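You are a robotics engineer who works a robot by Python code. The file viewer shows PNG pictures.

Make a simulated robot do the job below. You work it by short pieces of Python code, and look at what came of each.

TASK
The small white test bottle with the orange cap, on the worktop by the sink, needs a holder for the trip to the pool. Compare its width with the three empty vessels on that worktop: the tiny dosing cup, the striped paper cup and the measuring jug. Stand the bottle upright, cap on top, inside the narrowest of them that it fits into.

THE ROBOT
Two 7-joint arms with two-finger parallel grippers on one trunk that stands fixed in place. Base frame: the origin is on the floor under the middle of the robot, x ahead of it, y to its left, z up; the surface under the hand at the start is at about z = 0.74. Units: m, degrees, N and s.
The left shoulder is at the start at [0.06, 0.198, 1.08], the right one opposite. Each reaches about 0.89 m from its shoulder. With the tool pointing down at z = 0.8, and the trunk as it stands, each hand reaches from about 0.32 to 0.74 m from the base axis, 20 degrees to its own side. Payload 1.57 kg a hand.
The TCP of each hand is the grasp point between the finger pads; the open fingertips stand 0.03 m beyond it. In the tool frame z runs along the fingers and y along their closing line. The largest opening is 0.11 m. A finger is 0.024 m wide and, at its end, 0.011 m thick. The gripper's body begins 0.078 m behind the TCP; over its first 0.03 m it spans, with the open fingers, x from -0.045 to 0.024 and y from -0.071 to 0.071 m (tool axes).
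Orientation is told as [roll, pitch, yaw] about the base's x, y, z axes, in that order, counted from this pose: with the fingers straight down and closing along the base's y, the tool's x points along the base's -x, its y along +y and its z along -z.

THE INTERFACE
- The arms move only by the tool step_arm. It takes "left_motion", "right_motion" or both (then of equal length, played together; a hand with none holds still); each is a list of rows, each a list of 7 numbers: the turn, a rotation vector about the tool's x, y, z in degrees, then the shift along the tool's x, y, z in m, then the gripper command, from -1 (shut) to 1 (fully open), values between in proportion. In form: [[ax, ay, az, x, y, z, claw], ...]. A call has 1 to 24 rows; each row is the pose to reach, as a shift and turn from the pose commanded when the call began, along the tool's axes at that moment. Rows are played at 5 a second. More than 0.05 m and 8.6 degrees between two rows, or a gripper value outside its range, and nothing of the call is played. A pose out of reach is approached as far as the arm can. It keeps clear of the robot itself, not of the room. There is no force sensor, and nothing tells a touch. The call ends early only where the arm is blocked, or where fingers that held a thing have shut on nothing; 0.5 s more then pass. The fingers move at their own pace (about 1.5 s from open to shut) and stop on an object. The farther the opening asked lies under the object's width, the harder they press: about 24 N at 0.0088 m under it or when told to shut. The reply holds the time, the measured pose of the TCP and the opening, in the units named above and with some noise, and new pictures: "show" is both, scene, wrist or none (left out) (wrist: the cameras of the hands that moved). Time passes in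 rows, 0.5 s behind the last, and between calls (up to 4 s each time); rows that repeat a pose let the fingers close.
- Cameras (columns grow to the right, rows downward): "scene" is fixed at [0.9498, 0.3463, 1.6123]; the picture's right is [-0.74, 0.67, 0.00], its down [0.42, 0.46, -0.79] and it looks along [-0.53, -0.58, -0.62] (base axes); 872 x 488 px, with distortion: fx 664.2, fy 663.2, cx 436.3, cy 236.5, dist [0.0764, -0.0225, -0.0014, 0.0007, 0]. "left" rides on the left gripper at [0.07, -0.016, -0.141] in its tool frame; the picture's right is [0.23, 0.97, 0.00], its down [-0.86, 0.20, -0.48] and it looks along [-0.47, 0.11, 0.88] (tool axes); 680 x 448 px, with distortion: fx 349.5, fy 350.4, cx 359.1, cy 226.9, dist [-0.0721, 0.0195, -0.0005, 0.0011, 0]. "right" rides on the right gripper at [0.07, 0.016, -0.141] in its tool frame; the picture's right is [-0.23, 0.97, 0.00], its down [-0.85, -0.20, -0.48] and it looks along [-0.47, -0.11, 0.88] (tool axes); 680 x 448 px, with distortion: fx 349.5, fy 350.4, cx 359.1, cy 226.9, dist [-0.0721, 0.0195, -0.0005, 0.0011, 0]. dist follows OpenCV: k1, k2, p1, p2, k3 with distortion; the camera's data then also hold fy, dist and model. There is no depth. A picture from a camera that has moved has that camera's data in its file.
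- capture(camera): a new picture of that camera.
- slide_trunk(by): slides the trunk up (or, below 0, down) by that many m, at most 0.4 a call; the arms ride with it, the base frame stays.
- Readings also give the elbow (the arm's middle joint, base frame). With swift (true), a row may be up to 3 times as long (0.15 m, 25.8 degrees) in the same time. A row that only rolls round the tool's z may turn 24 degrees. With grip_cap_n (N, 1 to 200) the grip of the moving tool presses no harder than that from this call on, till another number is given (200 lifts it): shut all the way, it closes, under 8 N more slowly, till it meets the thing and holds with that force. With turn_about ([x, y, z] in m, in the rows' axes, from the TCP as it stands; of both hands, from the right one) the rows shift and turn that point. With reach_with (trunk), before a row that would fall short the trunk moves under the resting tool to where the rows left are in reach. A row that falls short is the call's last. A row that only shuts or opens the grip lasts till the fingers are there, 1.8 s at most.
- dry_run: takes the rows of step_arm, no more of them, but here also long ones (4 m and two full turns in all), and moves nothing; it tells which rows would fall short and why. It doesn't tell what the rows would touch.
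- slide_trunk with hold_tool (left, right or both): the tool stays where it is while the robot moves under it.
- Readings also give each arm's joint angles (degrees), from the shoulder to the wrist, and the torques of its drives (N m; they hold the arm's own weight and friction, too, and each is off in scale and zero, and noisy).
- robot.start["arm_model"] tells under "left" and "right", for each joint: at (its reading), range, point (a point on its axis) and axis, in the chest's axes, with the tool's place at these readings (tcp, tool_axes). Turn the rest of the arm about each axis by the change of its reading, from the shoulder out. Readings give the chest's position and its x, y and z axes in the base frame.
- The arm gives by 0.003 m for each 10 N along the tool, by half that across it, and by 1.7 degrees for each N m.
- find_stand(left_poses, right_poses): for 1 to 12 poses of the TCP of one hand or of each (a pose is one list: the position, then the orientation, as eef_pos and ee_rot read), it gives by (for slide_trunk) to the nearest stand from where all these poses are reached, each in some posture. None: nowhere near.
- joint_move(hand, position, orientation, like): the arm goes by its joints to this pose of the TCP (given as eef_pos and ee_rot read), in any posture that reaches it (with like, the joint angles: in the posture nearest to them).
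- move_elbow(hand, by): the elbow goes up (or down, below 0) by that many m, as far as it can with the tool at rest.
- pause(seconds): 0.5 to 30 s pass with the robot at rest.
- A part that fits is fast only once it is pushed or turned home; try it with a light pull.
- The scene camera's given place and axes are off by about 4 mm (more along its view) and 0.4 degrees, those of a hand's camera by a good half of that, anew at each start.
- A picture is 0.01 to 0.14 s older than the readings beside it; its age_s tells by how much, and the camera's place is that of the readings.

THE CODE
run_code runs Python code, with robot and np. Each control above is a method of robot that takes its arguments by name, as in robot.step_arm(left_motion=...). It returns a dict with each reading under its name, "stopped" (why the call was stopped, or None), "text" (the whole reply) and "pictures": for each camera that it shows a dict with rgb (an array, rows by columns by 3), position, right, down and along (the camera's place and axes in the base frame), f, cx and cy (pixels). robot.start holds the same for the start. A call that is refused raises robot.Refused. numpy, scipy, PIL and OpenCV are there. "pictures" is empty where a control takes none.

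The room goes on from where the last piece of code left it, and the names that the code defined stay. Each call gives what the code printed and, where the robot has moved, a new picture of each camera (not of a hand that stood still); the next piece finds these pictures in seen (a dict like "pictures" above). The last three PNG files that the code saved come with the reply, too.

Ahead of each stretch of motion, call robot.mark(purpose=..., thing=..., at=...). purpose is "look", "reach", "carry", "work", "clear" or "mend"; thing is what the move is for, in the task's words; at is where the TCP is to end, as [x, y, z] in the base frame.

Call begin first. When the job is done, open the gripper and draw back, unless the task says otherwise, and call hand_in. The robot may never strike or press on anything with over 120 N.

Request:
begin()

```text
The code runs in /workdir/runs/start0.
time: 0.0
left_eef_pos: [0.5488, 0.197, 1.0859]
left_ee_rot: [0.1, 0.1, 0.0]
left_opening: 0.1101
left_joint angles: [-35.6, 28.2, -37.2, 77.3, -3.5, 80.1, 2.4]
left_joint torques: [-5.5, -10.97, 0.04, -8.24, 0.0, 0.1, -0.19]
left_elbow: [0.2101, 0.2096, 1.352]
right_eef_pos: [0.2456, -0.553, 1.0842]
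right_ee_rot: [-0.1, 0.1, 0.0]
right_opening: 0.1098
right_joint angles: [71.4, -11.8, 14.8, 99.8, -8.2, 74.9, -55.5]
right_joint torques: [-1.64, -9.08, 0.26, -7.18, -0.15, -0.13, 0.07]
right_elbow: [0.0614, -0.2761, 1.3792]
trunk travel left (down, up): [-0.528, 0.062]
chest position: [0.0014, -0.0004, 1.0801]
chest axes: [[1.0, 0.0, -0.0012], [0.0, 1.0, 0.0007], [0.0012, -0.0007, 1.0]]
at 0 s; pictures: scene, right, left
```

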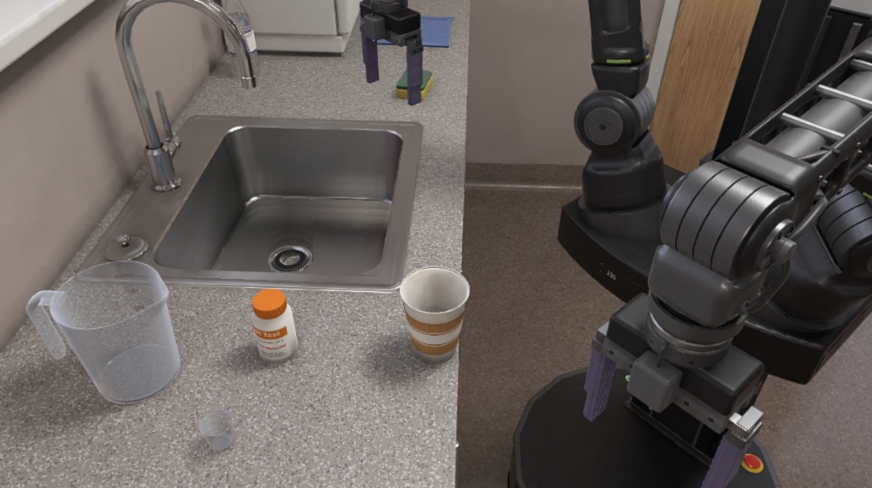

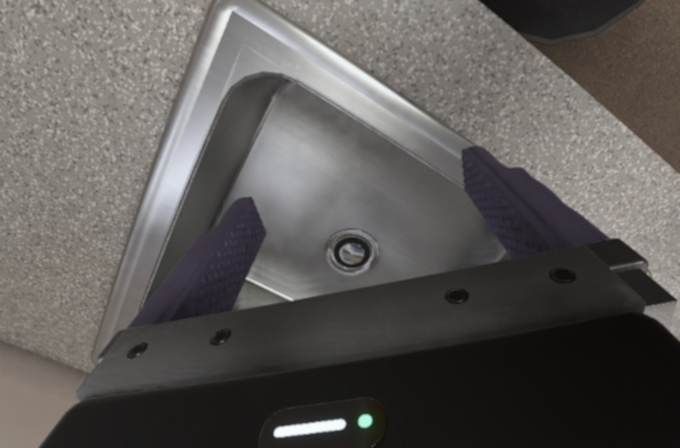

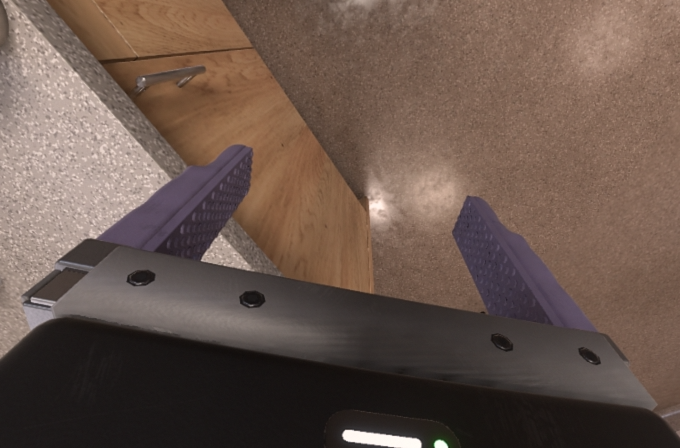

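```python
import cv2, json
from PIL import Image
S=robot.start
print(S.keys())
print({k:v for k,v in S['pictures']['scene'].items() if k!='rgb'})
print({k:v for k,v in S['pictures']['left'].items() if k!='rgb'})
print(S['arm_model'])
ims=[S['pictures']['scene']['rgb'].astype(float)]
for i in range(7):
    ims.append(robot.capture(camera='scene')['pictures']['scene']['rgb'].astype(float))
sc=np.mean(ims,0).astype(np.uint8)
def crop(im,x0,y0,x1,y1,k,name):
    c=cv2.resize(im[y0:y1,x0:x1],None,fx=k,fy=k,interpolation=cv2.INTER_CUBIC)
    Image.fromarray(c).save(name)
crop(sc,180,270,330,470,6,'a.png')
crop(sc,370,250,500,380,8,'b.png')
crop(sc,0,240,220,420,5,'c.png')
```

```text
dict_keys(['stopped', 'text', 'time', 'left_eef_pos', 'left_ee_rot', 'left_opening', 'left_joint angles', 'left_joint torques', 'left_elbow', 'right_eef_pos', 'right_ee_rot', 'right_opening', 'right_joint angles', 'right_joint torques', 'right_elbow', 'trunk travel left (down, up)', 'chest position', 'chest axes', 'pictures', 'arm_model'])
{'position': array([0.9498, 0.3463, 1.6123]), 'right': array([-0.7409,  0.6716,  0.    ]), 'down': array([ 0.4151,  0.4579, -0.7861]), 'along': array([-0.5279, -0.5825, -0.6181]), 'f': 664.2, 'cx': 436.3, 'cy': 236.5, 'fy': 663.2, 'dist': array([ 0.0764, -0.0225, -0.0014,  0.0007,  0.    ]), 'model': 'radial', 'age_s': 0.048}
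{'position': array([0.4788, 0.1809, 1.2271]), 'right': array([-0.2243,  0.9745,  0.0016]), 'down': array([0.8566, 0.1964, 0.4772]), 'along': array([ 0.4646,  0.1084, -0.8788]), 'f': 349.5, 'cx': 359.1, 'cy': 226.9, 'fy': 350.4, 'dist': array([-0.0721,  0.0195, -0.0005,  0.0011,  0.    ]), 'model': 'radial', 'age_s': 0.034}
{'left': {'at': [-35.62, 28.2, -37.22, 77.34, -3.5, 80.12, 2.36], 'range': [[-129.0, 129.0], [-84.0, 118.0], [-147.0, 147.0], [2.0, 147.0], [-164.0, 164.0], [-81.0, 81.0], [-172.0, 172.0]], 'point': [[0.0589, 0.1441, -0.1504], [0.0587, 0.1992, 0.0002], [0.0941, 0.2033, 0.0854], [0.21, 0.211, 0.2706], [0.3218, 0.2086, 0.2879], [0.5461, 0.1994, 0.2494], [0.5463, 0.1994, 0.1794]], 'axis': [[-0.0011, 0.3436, 0.9391], [0.5828, 0.7634, -0.2786], [-0.3831, -0.0443, -0.9227], [0.0305, 0.9977, -0.0605], [-0.9847, 0.0404, 0.1694], [0.0409, 0.9992, -0.0004], [-0.0022, 0.0005, 1.0]], 'slides': [False, False, False, False, False, False, False], 'tcp': [0.5466, 0.1993, 0.0064], 'tool_axes': [[-1.0, -0.0002, -0.0022], [-0.0002, 1.0, -0.0005], [0.0022, -0.0005, -1.0]]}, 'right': {'at': [71.4, -11.84, 14.78, 99.81, -8.2, 74.94, -55.5], 'range': [[-129.0, 129.0], [-84.0, 118.0], [-147.0, 147.0], [2.0, 147.0], [-164.0, 164.0], [-81.0, 81.0], [-172.0, 172.0]], 'point': [[0.0589, -0.1428, -0.1502], [0.0587, -0.1977, 0.0004], [0.0526, -0.2117, 0.0916], [0.0578, -0.2746, 0.3008], [0.1175, -0.3705, 0.3076], [0.2421, -0.5519, 0.2487], [0.2422, -0.5519, 0.1787]], 'axis': [[0.0011, 0.3422, -0.9396], [0.9477, 0.2997, 0.1103], [-0.0666, -0.1523, 0.9861], [0.8366, 0.5301, 0.1383], [0.5472, -0.796, -0.2587], [0.8242, 0.5663, 0.0006], [0.0012, -0.0007, -1.0]], 'slides': [False, False, False, False, False, False, False], 'tcp': [0.2424, -0.552, 0.0057], 'tool_axes': [[-1.0, 0.0001, -0.0012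], [0.0001, 1.0, -0.0007], [0.0012, -0.0007, -1.0]]}}
at 0 s; pictures: a.png, b.png, c.png
```

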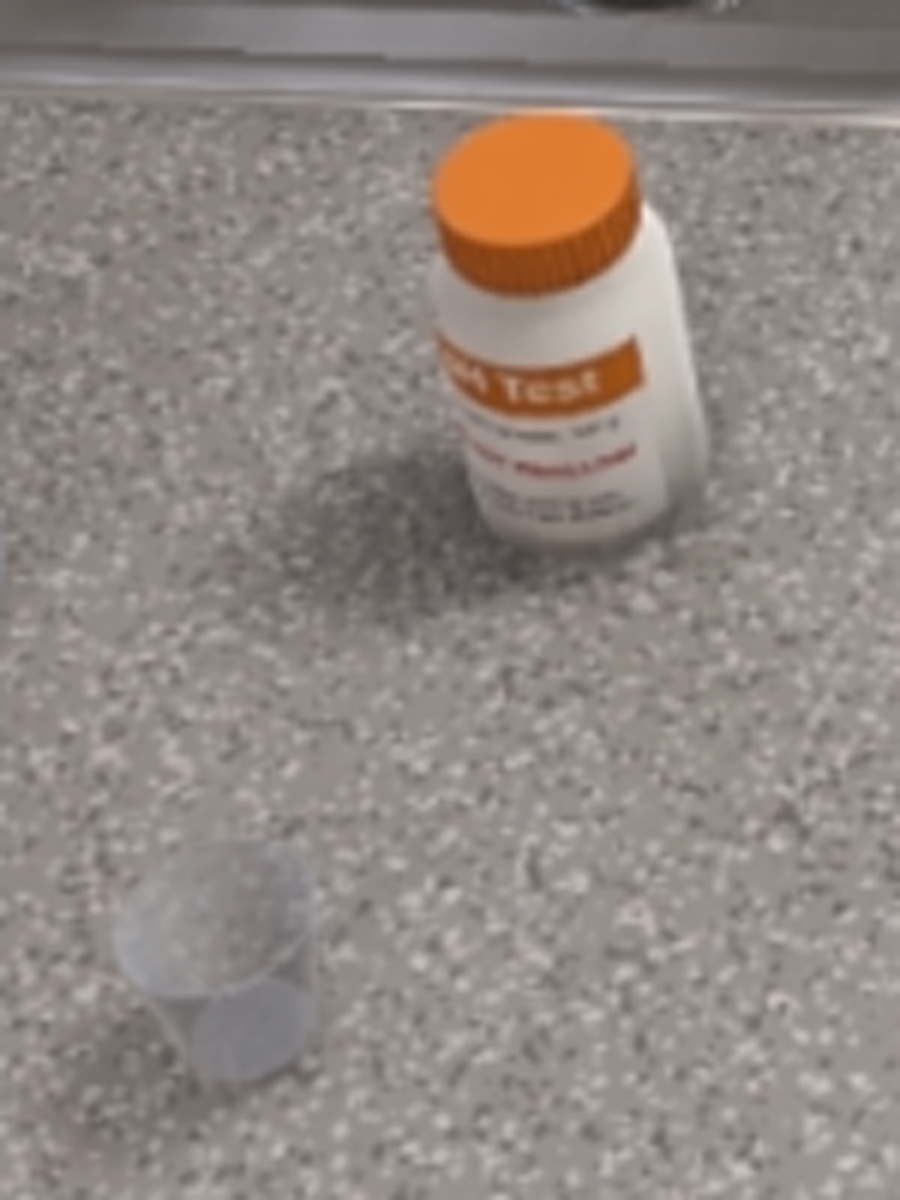

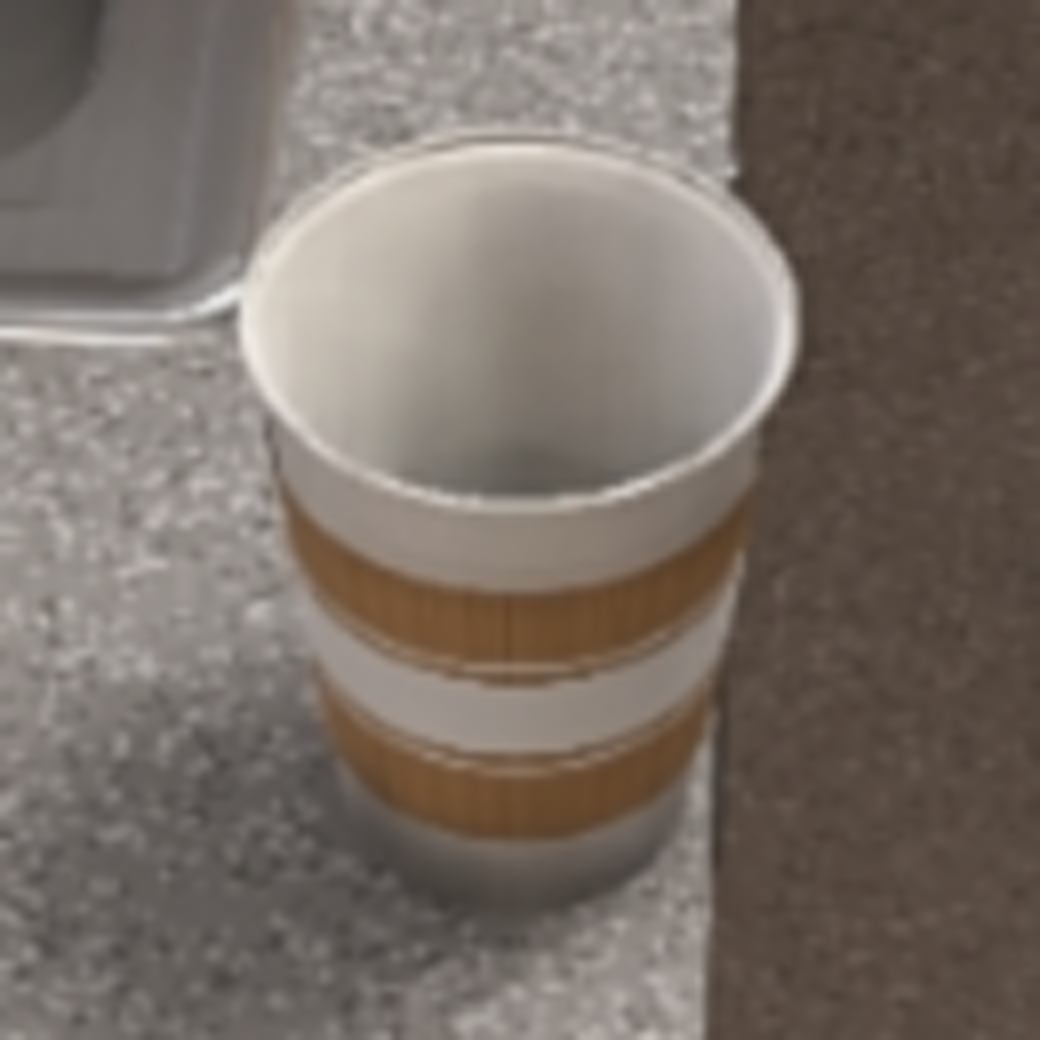

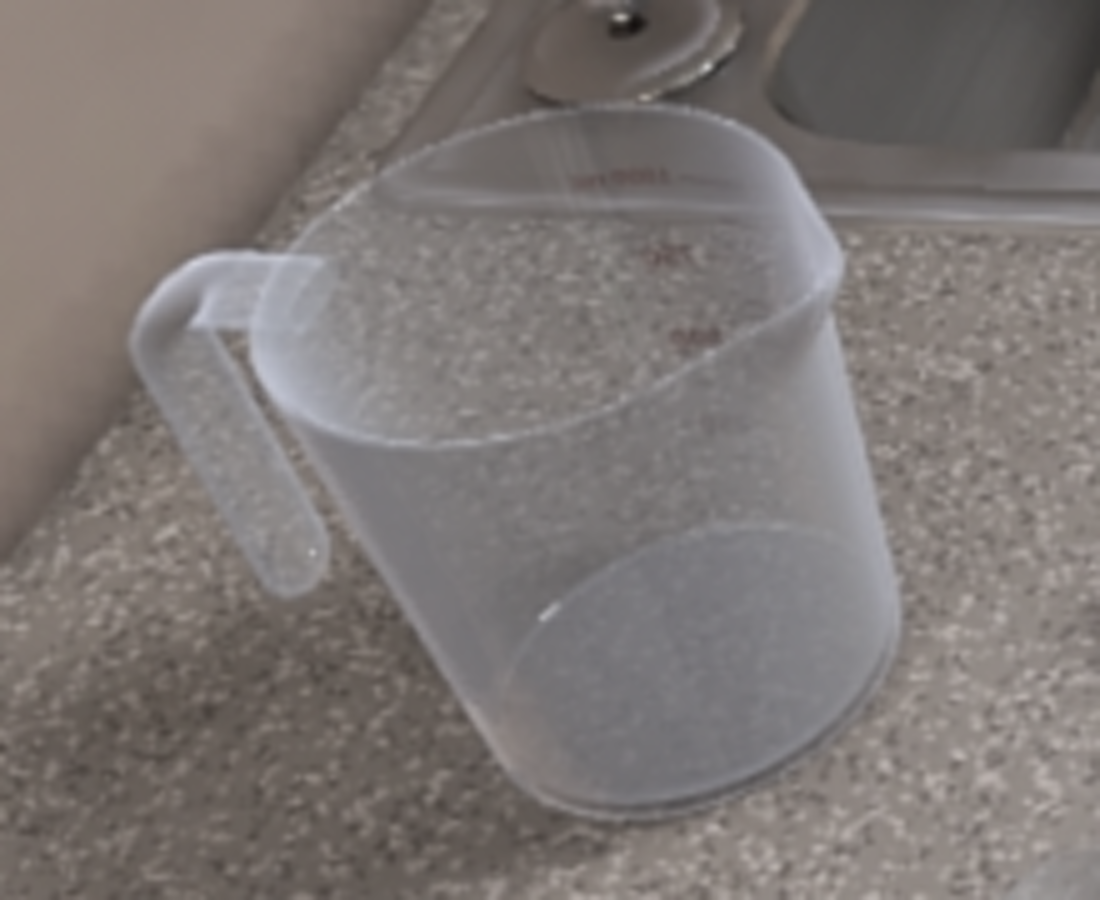

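```python
def K(c): return np.array([[c['f'],0,c['cx']],[0,c.get('fy',c['f']),c['cy']],[0,0,1.]])
def Rm(c):
    R=np.array([c['right'],c['down'],c['along']]).T
    u,s,vt=np.linalg.svd(R); return u@vt
def ray(c,uv):
    p=cv2.undistortPoints(np.array(uv,float).reshape(-1,1,2),K(c),np.array(c['dist'],float)).reshape(-1,2)
    d=np.c_[p,np.ones(len(p))]@Rm(c).T
    return d/np.linalg.norm(d,axis=1)[:,None]
def onz(c,uv,z):
    d=ray(c,uv); o=np.array(c['position'])
    return o+d*((z-o[2])/d[:,2])[:,None]
def proj(c,P):
    P=(np.array(P,float).reshape(-1,3)-c['position'])@Rm(c)
    return cv2.projectPoints(P,np.zeros(3),np.zeros(3),K(c),np.array(c['dist'],float))[0].reshape(-1,2)
def tri(obs):
    A=np.zeros((3,3));b=np.zeros(3)
    for c,uv in obs:
        d=ray(c,uv)[0];M=np.eye(3)-np.outer(d,d);A+=M;b+=M@c['position']
    p=np.linalg.solve(A,b)
    return p,[np.round(proj(c,p)[0]-uv,1) for c,uv in obs]
cs=S['pictures']['scene'];cr=S['pictures']['right'];cl=S['pictures']['left']
np.set_printoptions(precision=4,suppress=True)
print('drain',tri([(cs,(290,258)),(cr,(352,251))]))
for z in (0.74,0.85,0.88,0.9,0.92):
    print(z,'scene edge',onz(cs,[(470,10),(463,250),(456,480)],z)[:,:2].tolist())
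    print('  left edge',onz(cl,[(40,5),(180,160)],z)[:,:2].tolist(),'right edge',onz(cr,[(490,8),(670,165)],z)[:,:2].tolist())
crop(sc,80,100,480,310,3,'a.png')
crop(cr['rgb'],0,0,680,448,2,'b.png')
crop(cl['rgb'],0,0,400,320,3,'c.png')
```

```text
drain (array([ 0.4739, -0.6185,  0.7426]), [array([0.6, 0.3]), array([-0.5,  0.7])])
0.74 scene edge [[-0.7969663647552925, -1.3958774277692831], [0.1941902046020476, -0.4050411233326841], [0.5654278188735617, -0.03570879033354074]]
  left edge [[0.5212265650020097, -0.21469393726131963], [0.6867287211920298, -0.039759855398935395]] right edge [[0.17641984802758173, -0.37387789873267985], [0.43709419407014277, -0.11570342096046021]]
0.85 scene edge [[-0.5766931787836287, -1.176182922375931], [0.2894751724958625, -0.3102944495202397], [0.6138984596209058, 0.012463818787964986]]
  left edge [[0.5116455299984763, -0.12535841457861557], [0.6397729434644107, 0.010070947503718869]] right edge [[0.1764153510491389, -0.41090453341734556], [0.3780285682252083, -0.21122478799310562]]
0.88 scene edge [[-0.5166186735186296, -1.116266239086835], [0.31546198192144836, -0.2844544475713912], [0.6271177252792723, 0.0256018030938302]]
  left edge [[0.5090325204520582, -0.10099418111969627], [0.6269668222659691, 0.023661166477170037]] right edge [[0.17641412460047268, -0.4210027065131635], [0.36191976117658975, -0.2372760699110999]]
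0.9 scene edge [[-0.4765690033419634, -1.0763217835607708], [0.33278652153850563, -0.2672277796054922], [0.6359305690515167, 0.0343604592977404]]
  left edge [[0.5072905140877795, -0.08475135881375007], [0.6184294081336748, 0.032721312459470825]] right edge [[0.17641330696802854, -0.4277348219103755], [0.3511805564775108, -0.2546435911897627]]
0.92 scene edge [[-0.43651933316529723, -1.0363773280347066], [0.3501110611555629, -0.2500011116395933], [0.644743412823761, 0.04311911550165054]]
  left edge [[0.5055485077235007, -0.06850853650780386], [0.6098919940013803, 0.04178145844177161]] right edge [[0.17641248933558437, -0.4344669373075874], [0.3404413517784317, -0.2720111124684256]]
at 0 s; pictures: a.png, b.png, c.png
```

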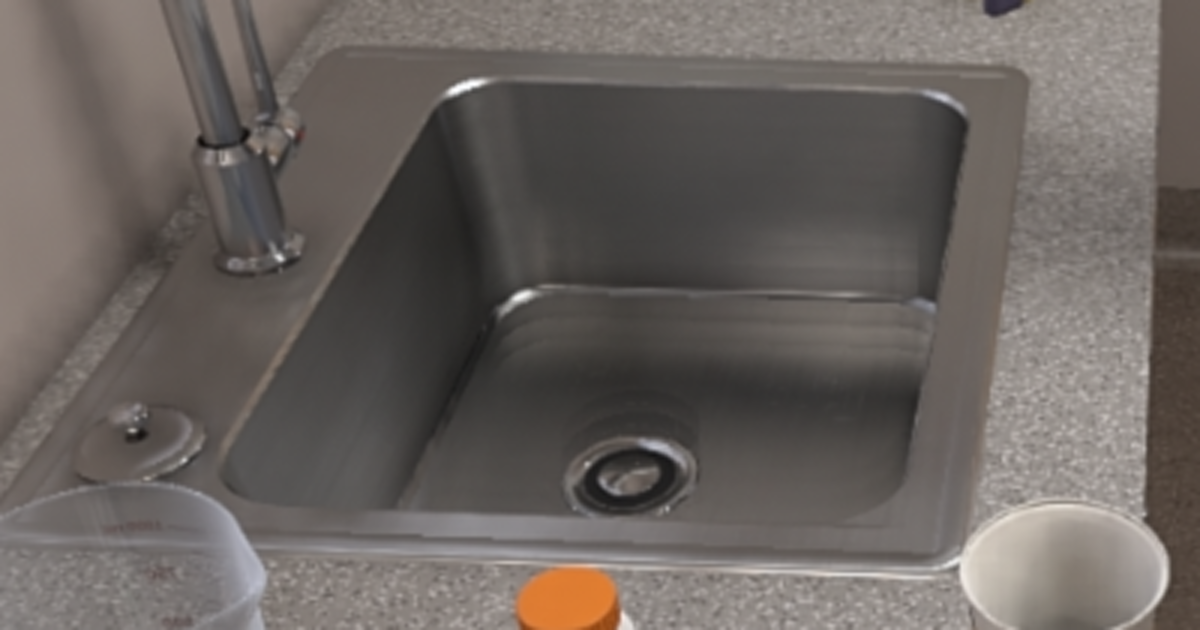

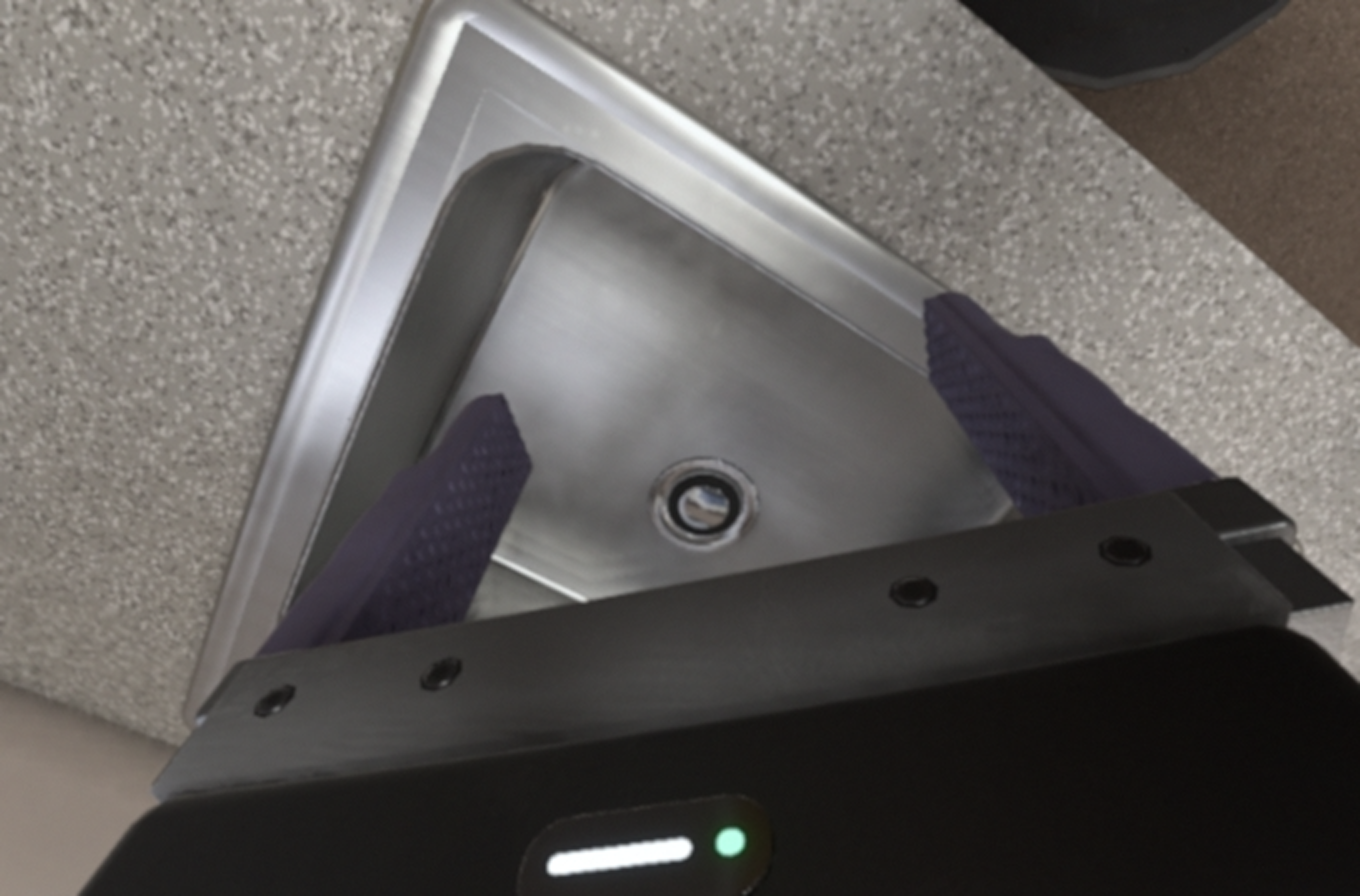

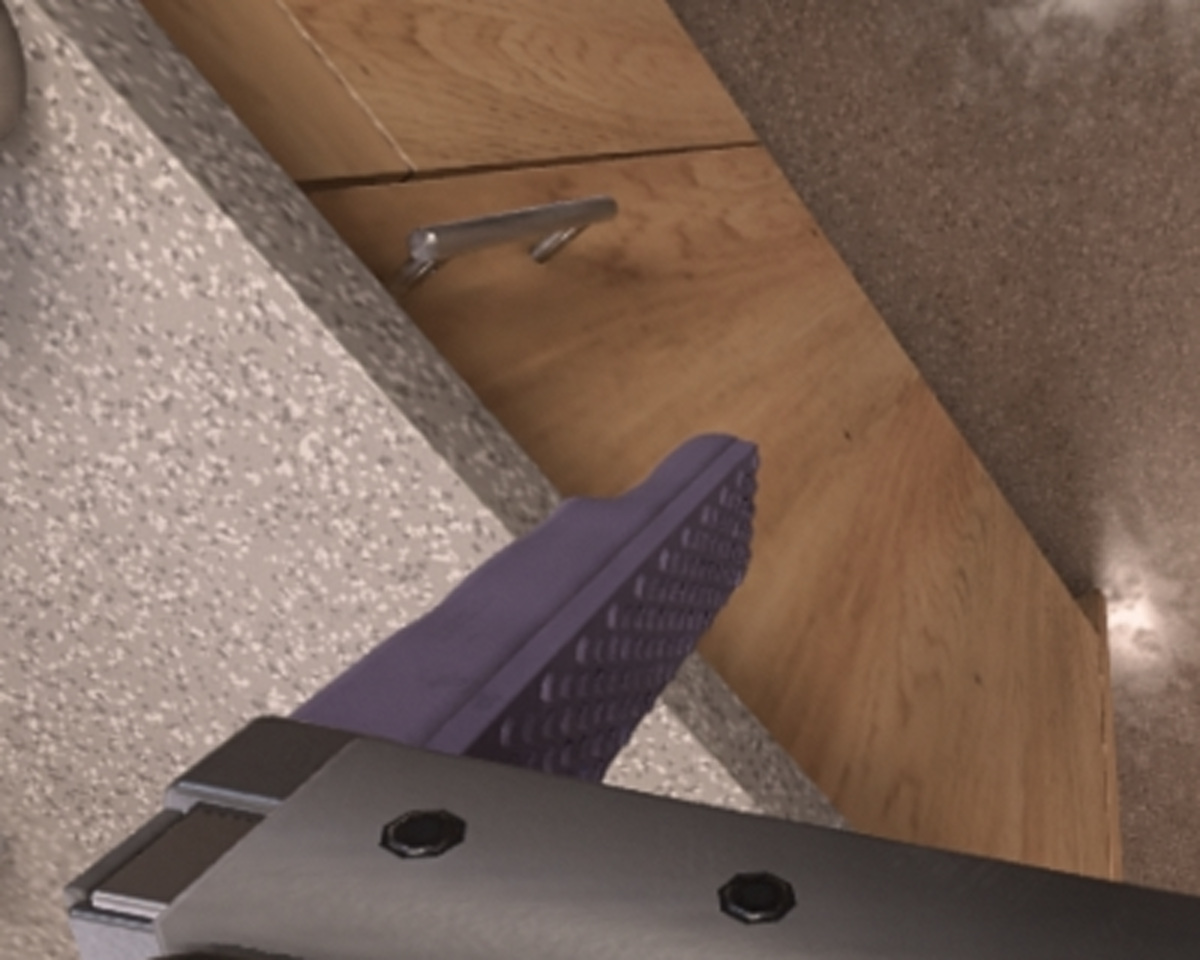

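```python
for z in (0.86,0.88,0.89,0.9,0.91,0.92):
    a=onz(cl,[(70/3,42/3),(285/3,282/3),(510/3,535/3)],z); print(z,a[:,0]-a[:,1])
print('corner',tri([(cs,(80+1020/3,100+70/3)),(cr,(458/2,-4))]))
print('inner corner',tri([(cs,(80+955/3,100+102/3)),(cr,(512/2,147/2))]))
from scipy.optimize import least_squares
def circfit(P):
    r=least_squares(lambda p:np.hypot(P[:,0]-p[0],P[:,1]-p[1])-p[2],[*P[:,:2].mean(0),0.02]);return r.x,np.std(r.fun)
A=lambda pts:np.array(pts)/6+[180,270]-0.5+0.5/6
B=lambda pts:np.array(pts)/8+[370,250]-0.5+0.5/8
C=lambda pts:np.array(pts)/5+[0,240]-0.4
cuprim=B([(240,320),(280,225),(380,158),(520,132),(660,160),(760,228),(800,320),(765,415),(660,488),(520,512),(380,487),(280,415)])
cupbot=B([(365,845),(420,895),(510,915),(600,897),(660,850)])
captop=A([(434,195),(460,145),(550,113),(610,125),(634,165),(600,220),(520,246),(460,235)])
botbot=A([(490,530),(550,556),(610,550),(670,520),(705,470)])
dosrim=A([(115,935),(150,875),(235,838),(295,855),(317,900),(280,962),(190,997),(135,980)])
dosbot=A([(190,1045),(215,1000),(265,980),(310,1010),(290,1060),(235,1082)])
jugbot=C([(500,740),(545,610),(750,522),(895,620),(820,745),(630,820),(540,800)])
for z in (0.88,0.9):
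  print(z,'cupbot',circfit(onz(cs,cupbot,z)),'botbot',circfit(onz(cs,botbot,z)),'dos',circfit(onz(cs,dosbot,z)),'jug',circfit(onz(cs,jugbot,z)))
for z in np.arange(0.92,1.04,0.01):
  print(round(z,3),'rim',circfit(onz(cs,cuprim,z))[0],'cap',circfit(onz(cs,captop,z))[0],'dos',circfit(onz(cs,dosrim,z))[0])
```

```text
0.86 [0.6563 0.6565 0.6571]
0.88 [0.6368 0.6369 0.6375]
0.89 [0.627  0.6272 0.6277]
0.9 [0.6173 0.6174 0.6179]
0.91 [0.6075 0.6076 0.6081]
0.92 [0.5977 0.5979 0.5984]
corner (array([ 0.1217, -0.6234,  0.9198]), [array([-1.2, -0.1]), array([ 1.3, -3.5])])
inner corner (array([ 0.1796, -0.6245,  0.9155]), [array([-0.6, -0.1]), array([ 0.7, -1.4])])
0.88 cupbot (array([ 0.5052, -0.1497,  0.0304]), np.float64(0.00012845945270109624)) botbot (array([ 0.6732, -0.3044,  0.0281]), np.float64(9.082178861695554e-05)) dos (array([ 0.8095, -0.2147,  0.0123]), np.float64(0.00010362483254118861)) jug (array([ 0.8389, -0.3949,  0.0524]), np.float64(0.000923724141542443))
0.9 cupbot (array([ 0.5173, -0.1362,  0.0296]), np.float64(0.00012495106945104912)) botbot (array([ 0.6808, -0.2866,  0.0274]), np.float64(8.834133556174059e-05)) dos (array([ 0.8133, -0.1994,  0.012 ]), np.float64(0.00010079471284868837)) jug (array([ 0.8419, -0.3747,  0.0509]), np.float64(0.0008984961163739765))
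0.92 rim [ 0.4478 -0.2115  0.0534] cap [ 0.6471 -0.3618  0.0243] dos [ 0.8093 -0.2137  0.0195]
0.93 rim [ 0.4551 -0.2034  0.0526] cap [ 0.6515 -0.3516  0.0239] dos [ 0.8113 -0.2056  0.0192]
0.94 rim [ 0.4623 -0.1954  0.0518] cap [ 0.6559 -0.3414  0.0236] dos [ 0.8133 -0.1975  0.0189]
0.95 rim [ 0.4696 -0.1873  0.0511] cap [ 0.6602 -0.3311  0.0232] dos [ 0.8154 -0.1895  0.0186]
0.96 rim [ 0.4768 -0.1793  0.0503] cap [ 0.6646 -0.3209  0.0229] dos [ 0.8174 -0.1814  0.0183]
0.97 rim [ 0.4841 -0.1712  0.0495] cap [ 0.669  -0.3107  0.0225] dos [ 0.8194 -0.1733  0.0181]
0.98 rim [ 0.4913 -0.1632  0.0488] cap [ 0.6734 -0.3004  0.0222] dos [ 0.8215 -0.1652  0.0178]
0.99 rim [ 0.4986 -0.1551  0.048 ] cap [ 0.6777 -0.2902  0.0218] dos [ 0.8235 -0.1571  0.0175]
1.0 rim [ 0.5058 -0.147   0.0472] cap [ 0.6821 -0.28    0.0215] dos [ 0.8255 -0.149   0.0172]
1.01 rim [ 0.5131 -0.139   0.0464] cap [ 0.6865 -0.2698  0.0211] dos [ 0.8275 -0.1409  0.0169]
1.02 rim [ 0.5203 -0.1309  0.0457] cap [ 0.6908 -0.2595  0.0208] dos [ 0.8296 -0.1328  0.0166]
1.03 rim [ 0.5276 -0.1229  0.0449] cap [ 0.6952 -0.2493  0.0204] dos [ 0.8316 -0.1247  0.0164]
at 0 s; pictures: none, as the robot has not moved
```

```python
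for yaw in (0,-30,30):
  for pitch in (0,-10,-20):
    try:
        r=robot.find_stand(right_poses=[[0.685,-0.276,1.02,0,pitch,yaw],[0.675,-0.276,1.06,0,pitch,yaw],[0.525,-0.128,1.15,0,pitch,yaw],[0.525,-0.128,1.02,0,pitch,yaw]])
        print(yaw,pitch,r['text'])
    except robot.Refused as e: print(e)
crop(sc,560,290,800,488,5,'a.png')
crop(sc,340,0,450,115,9,'b.png')
```

```text
0 0 by: None
0 -10 by: None
0 -20 by: 0.0
-30 0 by: None
-30 -10 by: None
-30 -20 by: 0.0
30 0 by: None
30 -10 by: None
30 -20 by: 0.0
at 0 s; pictures: scene, a.png, b.png
```

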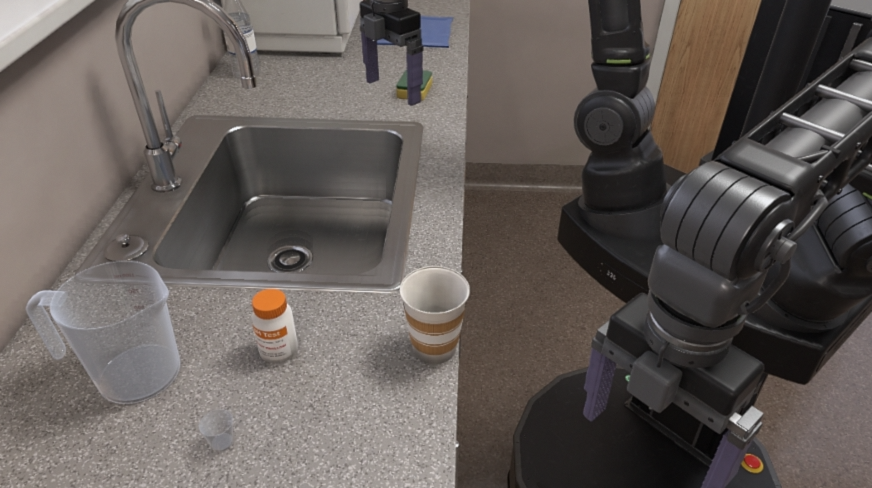

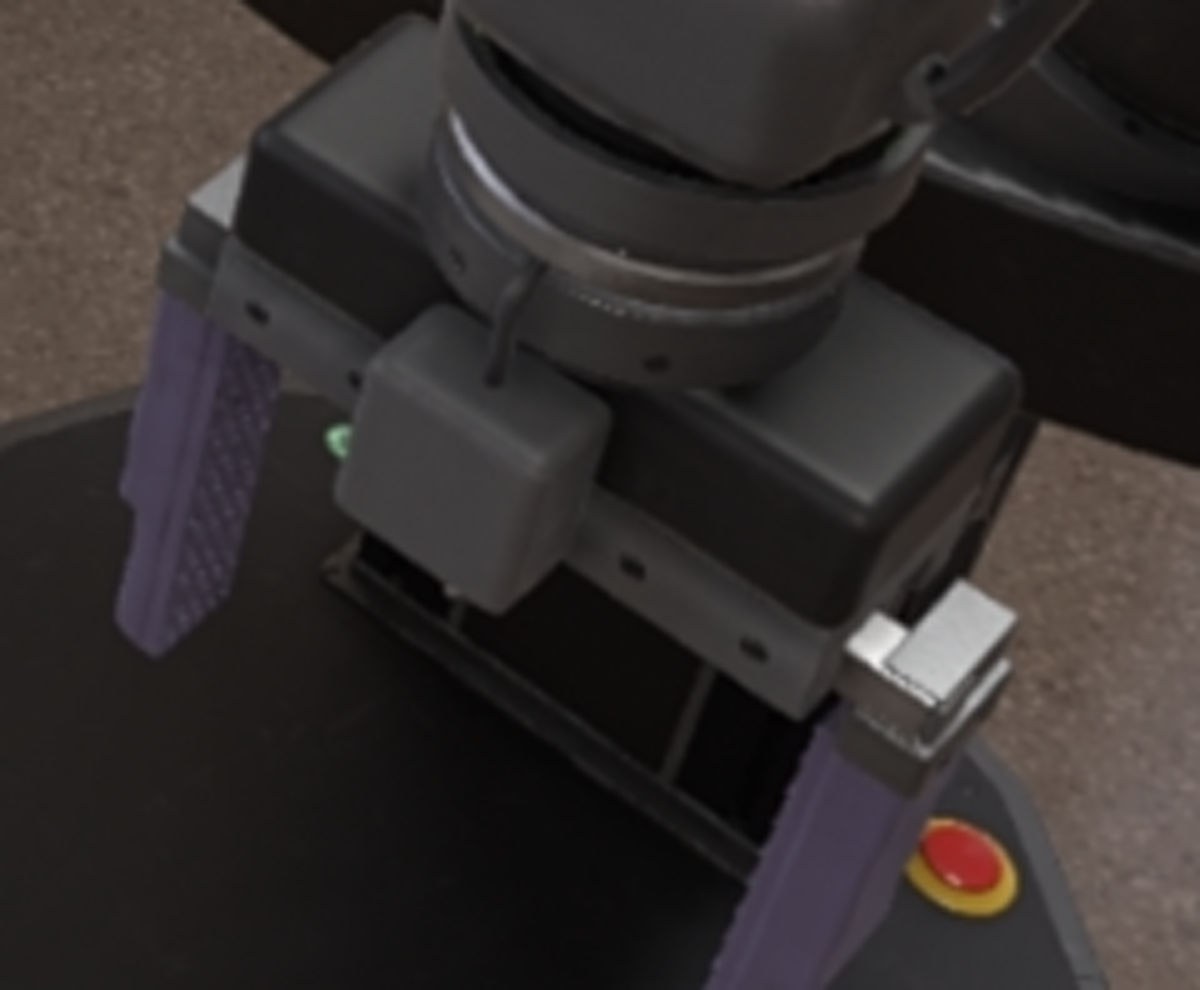

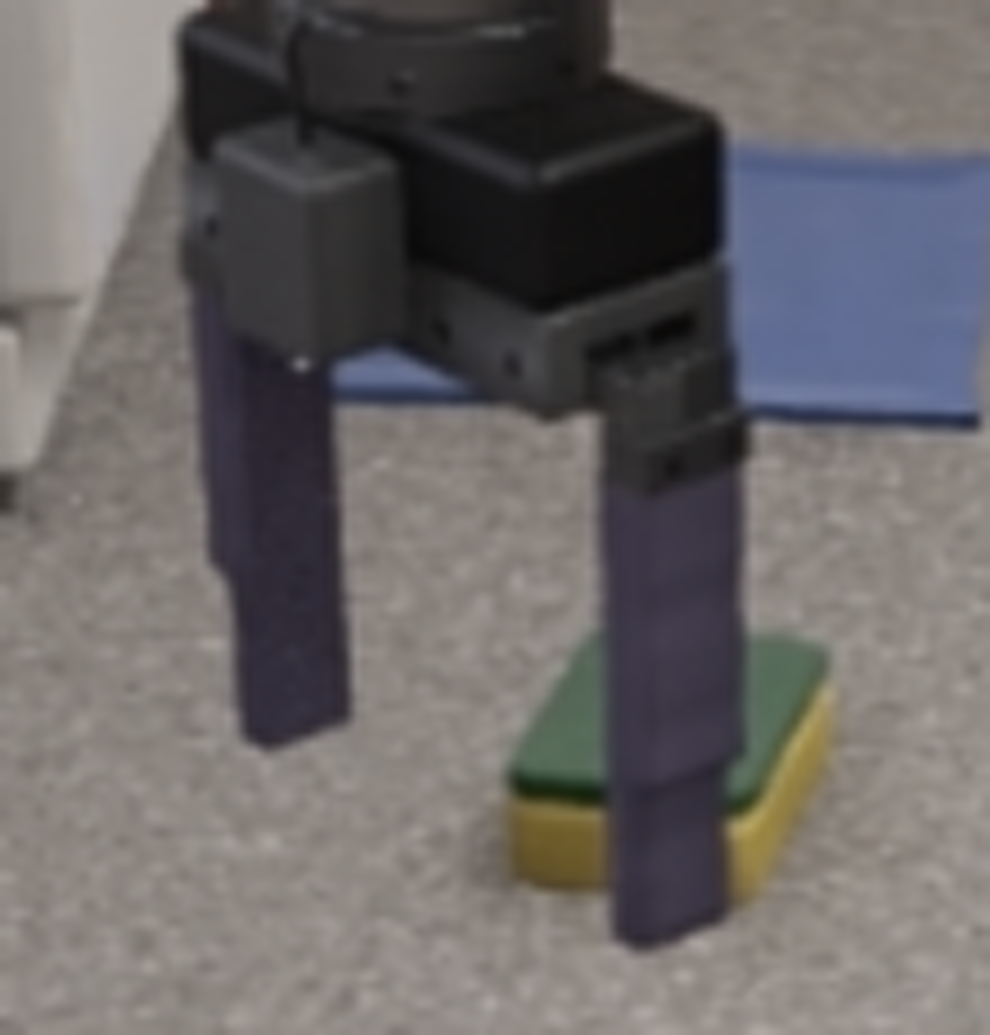

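```python
from scipy.spatial.transform import Rotation as Ro
R0=np.diag([-1.,1,-1])
def Rt(rpy): return Ro.from_euler('xyz',rpy,degrees=True).as_matrix()@R0
for name,p in dict(grasp=[0.685,-0.276,1.02],lift=[0.675,-0.276,1.06],mid=[0.6,-0.2,1.15],over=[0.525,-0.128,1.15],put=[0.525,-0.128,1.02]).items():
    print(name,[(pt,robot.find_stand(right_poses=[p+[0,pt,0]])['text']) for pt in (0,-5,-8,-10,-12,-15,-18)])
# finger profile from left cam: points on plane tool x=+0.012
Rl=Rt(S['left_ee_rot']);pl=np.array(S['left_eef_pos'])
def ontool(c,uv,R,p,ax,val):
    d=ray(c,uv)@R;o=(c['position']-p)@R
    return o+d*((val-o[ax])/d[:,ax])[:,None]
pts=np.array([(757,447),(735,437),(700,436),(680,447),(640,487),(610,498),(565,500),(550,520),(490,560),(430,615),(370,650),(295,718),(460,755)])/3
print(ontool(cl,pts,Rl,pl,0,0.012))
print(ontool(cl,np.array([(757,447),(752,560),(742,585),(602,780),(460,755)])/3,Rl,pl,1,-0.055))
```

```text
grasp [(0, 'by: None'), (-5, 'by: None'), (-8, 'by: None'), (-10, 'by: 0.0'), (-12, 'by: 0.0'), (-15, 'by: 0.0'), (-18, 'by: 0.0')]
lift [(0, 'by: None'), (-5, 'by: None'), (-8, 'by: None'), (-10, 'by: None'), (-12, 'by: 0.0'), (-15, 'by: 0.0'), (-18, 'by: 0.0')]
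mid [(0, 'by: None'), (-5, 'by: None'), (-8, 'by: None'), (-10, 'by: None'), (-12, 'by: 0.0'), (-15, 'by: 0.0'), (-18, 'by: 0.0')]
over [(0, 'by: None'), (-5, 'by: None'), (-8, 'by: 0.0'), (-10, 'by: 0.0'), (-12, 'by: 0.0'), (-15, 'by: 0.0'), (-18, 'by: 0.0')]
put [(0, 'by: 0.0'), (-5, 'by: 0.0'), (-8, 'by: 0.0'), (-10, 'by: 0.0'), (-12, 'by: 0.0'), (-15, 'by: 0.0'), (-18, 'by: 0.0')]
[[ 0.012  -0.0563  0.0261]
 [ 0.012  -0.0607  0.0287]
 [ 0.012  -0.0655  0.0256]
 [ 0.012  -0.0665  0.0186]
 [ 0.012  -0.0656 -0.0007]
 [ 0.012  -0.0676 -0.0066]
 [ 0.012  -0.0721 -0.0103]
 [ 0.012  -0.071  -0.0173]
 [ 0.012  -0.0719 -0.0311]
 [ 0.012  -0.071  -0.0456]
 [ 0.012  -0.0723 -0.0541]
 [ 0.012  -0.0715 -0.0666]
 [ 0.012  -0.0569 -0.0672]]
[[ 0.0139 -0.055   0.0207]
 [-0.0072 -0.055   0.0243]
 [-0.0096 -0.055   0.0188]
 [-0.0087 -0.055  -0.0404]
 [ 0.0147 -0.055  -0.0706]]
at 0 s; pictures: scene
```

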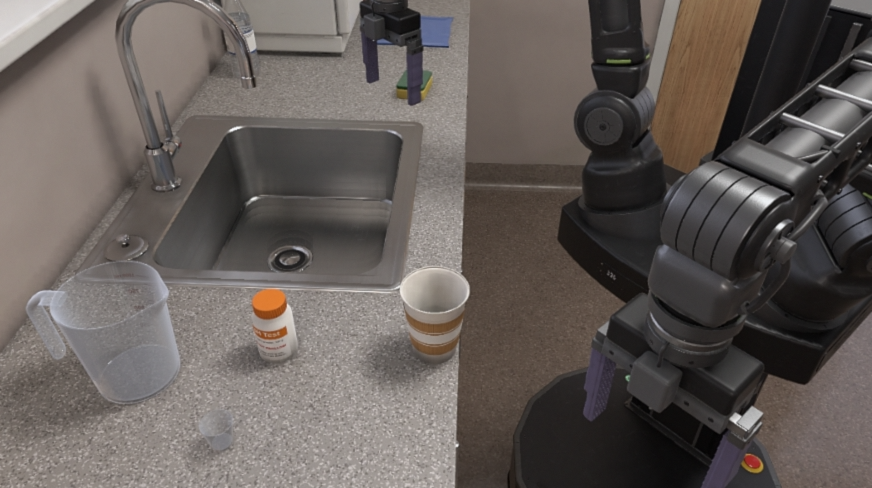

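```python
cmdp=np.array(S['right_eef_pos']);cmdR=Rt(S['right_ee_rot'])
def row(p,R,g,p0=None,Rc=None):
    p0=cmdp if p0 is None else p0;Rc=cmdR if Rc is None else Rc
    return [*Ro.from_matrix(Rc.T@R).as_rotvec(degrees=True).tolist(),*(Rc.T@(np.array(p)-p0)).tolist(),float(g)]
for pt,yaw in ((-12,0),(-14,0),(-16,0),(-14,-8),(-14,8)):
    R=Rt([0,pt,yaw])
    P=[[0.45,-0.38,1.1],[0.62,-0.28,1.09],[0.668,-0.276,1.07],[0.68,-0.276,1.02],[0.67,-0.27,1.06],[0.63,-0.23,1.12],[0.6,-0.2,1.15],[0.52,-0.128,1.155],[0.52,-0.128,1.02]]
    print(pt,yaw,robot.dry_run(right_motion=[row(p,R,0.3) for p in P])['text'])
am=S['arm_model']['right']
def fk(q):
    R=np.eye(3);t=np.zeros(3)
    for i in range(7):
        Ri=Ro.from_rotvec(np.array(am['axis'][i])/np.linalg.norm(am['axis'][i])*np.radians(q[i]-am['at'][i])).as_matrix();pi=np.array(am['point'][i])
        t=t+R@(pi-Ri@pi);R=R@Ri
    return R@np.array(am['tcp'])+t,R@np.array(am['tool_axes']).T
rg=np.array(am['range'])
def ik(p,R,cz):
    def f(q):
        a,b=fk(q);return np.r_[(a+[0.0014,0,cz]-p)*1000,Ro.from_matrix(b.T@R).as_rotvec(degrees=True)*5]
    r=least_squares(f,[50,20,20,60,0,70,0],bounds=(rg[:,0],rg[:,1]));return np.round(r.x),round(np.linalg.norm(r.fun),1)
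for cz in (1.08,1.14):
  for pt in (0,-5,-8,-12):
    print(cz,pt,[ik(np.array(p),Rt([0,pt,0]),cz)[1] for p in ([0.68,-0.276,1.02],[0.67,-0.27,1.06],[0.6,-0.2,1.15],[0.52,-0.128,1.155])])
```

```text
-12 0 every row is in reach
-14 0 every row is in reach
-16 0 every row is in reach
-14 -8 every row is in reach
-14 8 every row is in reach
1.08 0 [np.float64(23.5), np.float64(32.3), np.float64(43.0), np.float64(27.5)]
1.08 -5 [np.float64(3.6), np.float64(12.1), np.float64(22.3), np.float64(16.6)]
1.08 -8 [np.float64(0.0), np.float64(0.0), np.float64(9.9), np.float64(0.0)]
1.08 -12 [np.float64(0.0), np.float64(0.0), np.float64(4.9), np.float64(0.0)]
1.14 0 [np.float64(6.1), np.float64(11.9), np.float64(15.3), np.float64(6.1)]
1.14 -5 [np.float64(0.0), np.float64(0.0), np.float64(0.0), np.float64(0.0)]
1.14 -8 [np.float64(1.6), np.float64(2.8), np.float64(0.0), np.float64(0.0)]
1.14 -12 [np.float64(0.0), np.float64(0.0), np.float64(0.2), np.float64(0.0)]
at 0 s; pictures: scene
```

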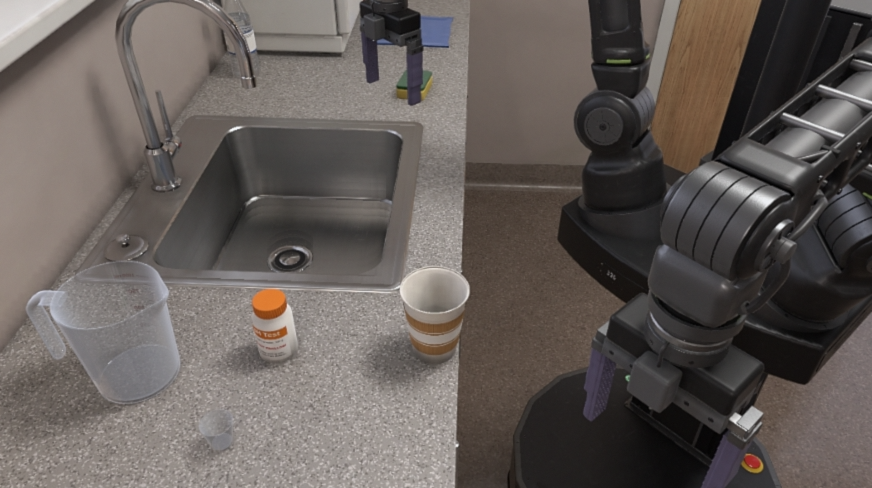

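```python
print('tap base',onz(cs,[(166,185)],0.915))
for z in (1.05,1.1,1.15,1.2): print(z,onz(cs,[(249,87)],z))
Rr=Rt(S['right_ee_rot']);pr=np.array(S['right_eef_pos'])
def camat(p,R):
    c=dict(cr);M=R@Rr.T
    c['position']=np.array(p)+M@(cr['position']-pr)
    for k in ('right','down','along'):c[k]=M@cr[k]
    return c
def ring(c,r,z,n=48):
    t=np.linspace(0,2*np.pi,n,endpoint=False);return np.c_[c[0]+r*np.cos(t),c[1]+r*np.sin(t),np.full(n,z)]
for p,yaw in (([0.42,-0.38,1.1],0),([0.45,-0.33,1.11],0),([0.48,-0.31,1.11],0),([0.48,-0.34,1.11],12),([0.5,-0.33,1.11],12),([0.6,-0.28,1.1],0),([0.65,-0.276,1.08],0)):
    c=camat(p,Rt([0,-13,yaw]));a=proj(c,ring([0.525,-0.128],0.046,1.026))
    print(p,yaw,a.min(0).round(),a.max(0).round(),proj(c,[[0.685,-0.276,1.005],[0.685,-0.276,0.912]]).round().tolist())
```

```text
tap base [[ 0.6228 -0.7632  0.915 ]]
1.05 [[ 0.4245 -0.7616  1.05  ]]
1.1 [[ 0.4712 -0.6631  1.1   ]]
1.15 [[ 0.518  -0.5646  1.15  ]]
1.2 [[ 0.5647 -0.4661  1.2   ]]
[0.42, -0.38, 1.1] 0 [640. 135.] [773. 234.] [[495.0, 318.0], [472.0, 259.0]]
[0.45, -0.33, 1.11] 0 [578. 103.] [709. 212.] [[448.0, 304.0], [431.0, 246.0]]
[0.48, -0.31, 1.11] 0 [558.  63.] [697. 188.] [[428.0, 291.0], [413.0, 232.0]]
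[0.48, -0.34, 1.11] 12 [570. 123.] [695. 225.] [[416.0, 299.0], [403.0, 239.0]]
[0.5, -0.33, 1.11] 12 [568.  94.] [700. 207.] [[408.0, 287.0], [396.0, 228.0]]
[0.6, -0.28, 1.1] 0 [ 538. -276.] [784.  32.] [[381.0, 219.0], [371.0, 160.0]]
[0.65, -0.276, 1.08] 0 [  570. -1976.] [1748.  -88.] [[365.0, 184.0], [358.0, 125.0]]
at 0 s; pictures: none, as the robot has not moved
```

```python
from scipy.spatial.transform import Slerp
from math import comb
cmdR=Rt([0,0,0]);cmdp=np.array(S['right_eef_pos']);cmdg=1.0
G=lambda w:2*w/0.11-1
def plan(ctrl,R,g,n):
    P=np.array([cmdp]+[np.array(c,float) for c in ctrl]);m=len(P)-1
    t=np.linspace(0,1,400);cur=sum(comb(m,i)*((1-t)**(m-i)*t**i)[:,None]*P[i] for i in range(m+1))
    L=np.r_[0,np.cumsum(np.linalg.norm(np.diff(cur,axis=0),axis=1))]
    sl=Slerp([0,1],Ro.from_matrix([cmdR,R]));rows=[];ps=[]
    for k in range(1,n+1):
        s=0.5-0.5*np.cos(np.pi*k/n)
        p=np.array([np.interp(s*L[-1],L,cur[:,j]) for j in range(3)]);ps.append(p)
        rows.append(row(p,sl(min(s,1)).as_matrix(),cmdg+(g-cmdg)*s))
    return rows,np.array(ps)
def go(ctrl,R,g,n,show='none',**kw):
    global cmdp,cmdR,cmdg,last
    rows,ps=plan(ctrl,R,g,n)
    last=robot.step_arm(right_motion=rows,**kw)
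    cmdp=np.array(ctrl[-1],float);cmdR=R;cmdg=g
    print(last['stopped'],{k:v for k,v in last.items() if k.startswith('right') or k=='chest position'})
RG=Rt([0,-13,5])
robot.mark(purpose='reach',thing='small white test bottle with the orange cap',at=[0.46,-0.32,1.11])
go([[0.33,-0.40,1.11],[0.46,-0.32,1.11]],RG,G(0.075),12)
```

```text
None {'right_eef_pos': [0.4569, -0.3208, 1.1135], 'right_ee_rot': [0.1, -13.0, 4.7], 'right_opening': 0.0742, 'right_joint angles': [60.4, -9.5, 50.0, 104.0, -9.4, 65.9, -14.3], 'right_joint torques': [-3.0, -6.58, 0.67, -7.35, -0.08, -0.38, 0.08], 'right_elbow': [0.0696, -0.268, 1.379], "right joints allow a turn about the tool's z of": [230.0, -160.0], 'chest position': [0.0016, 0.0001, 1.0802]}
at 4 s; pictures: scene, right
```

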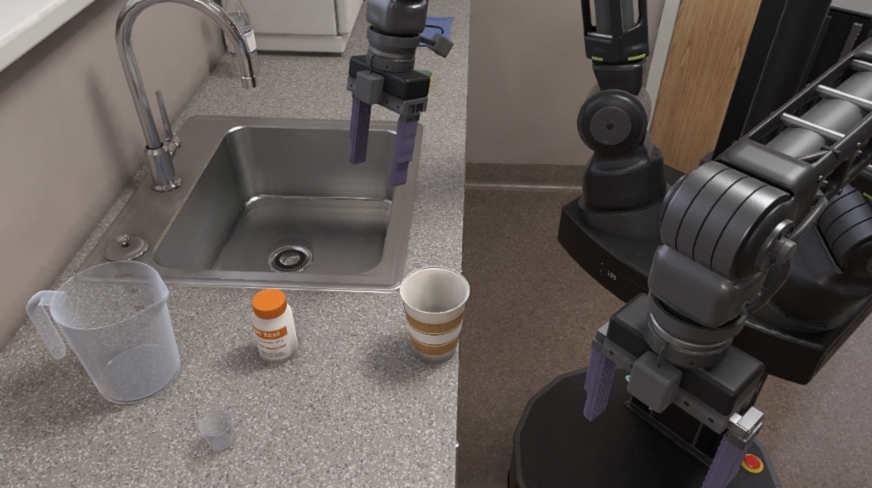

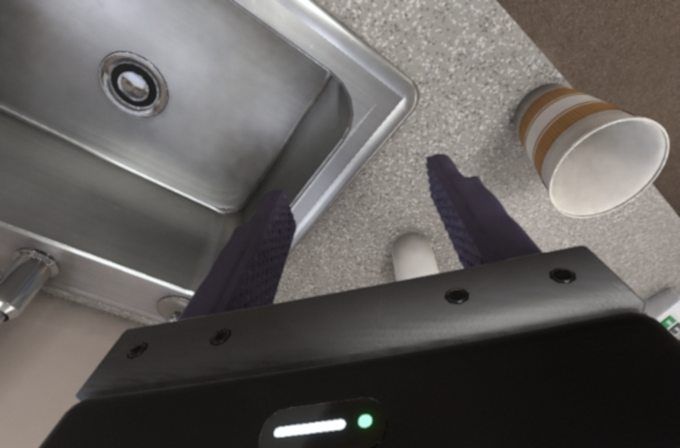

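```python
def avg(cam,n=6):
    rs=[robot.capture(camera=cam) for i in range(n)]
    ps=[r['pictures'][cam] for r in rs];c=dict(ps[-1])
    c['rgb']=np.mean([p['rgb'].astype(float) for p in ps],0).astype(np.uint8)
    for k in ('position','right','down','along'):c[k]=np.mean([p[k] for p in ps],0)
    return c,rs
c1,rs=avg('right');print(rs[-1]['text'],[r['pictures']['right']['position'] for r in rs],camat(cmdp,cmdR)['position'],seen['right']['position'])
s1,_=avg('scene')
crop(c1['rgb'],500,70,680,230,6,'a.png')
crop(c1['rgb'],370,210,470,290,10,'b.png')
crop(s1['rgb'],330,80,440,200,8,'c.png')
```

```text
taken [array([ 0.3567, -0.3139,  1.2339]), array([ 0.3567, -0.3139,  1.2339]), array([ 0.3567, -0.3139,  1.2339]), array([ 0.3567, -0.3139,  1.2339]), array([ 0.3567, -0.3139,  1.2339]), array([ 0.3567, -0.3139,  1.2339])] [ 0.3596 -0.3133  1.232 ] [ 0.3567 -0.3139  1.2339]
at 4 s; pictures: a.png, b.png, c.png
```

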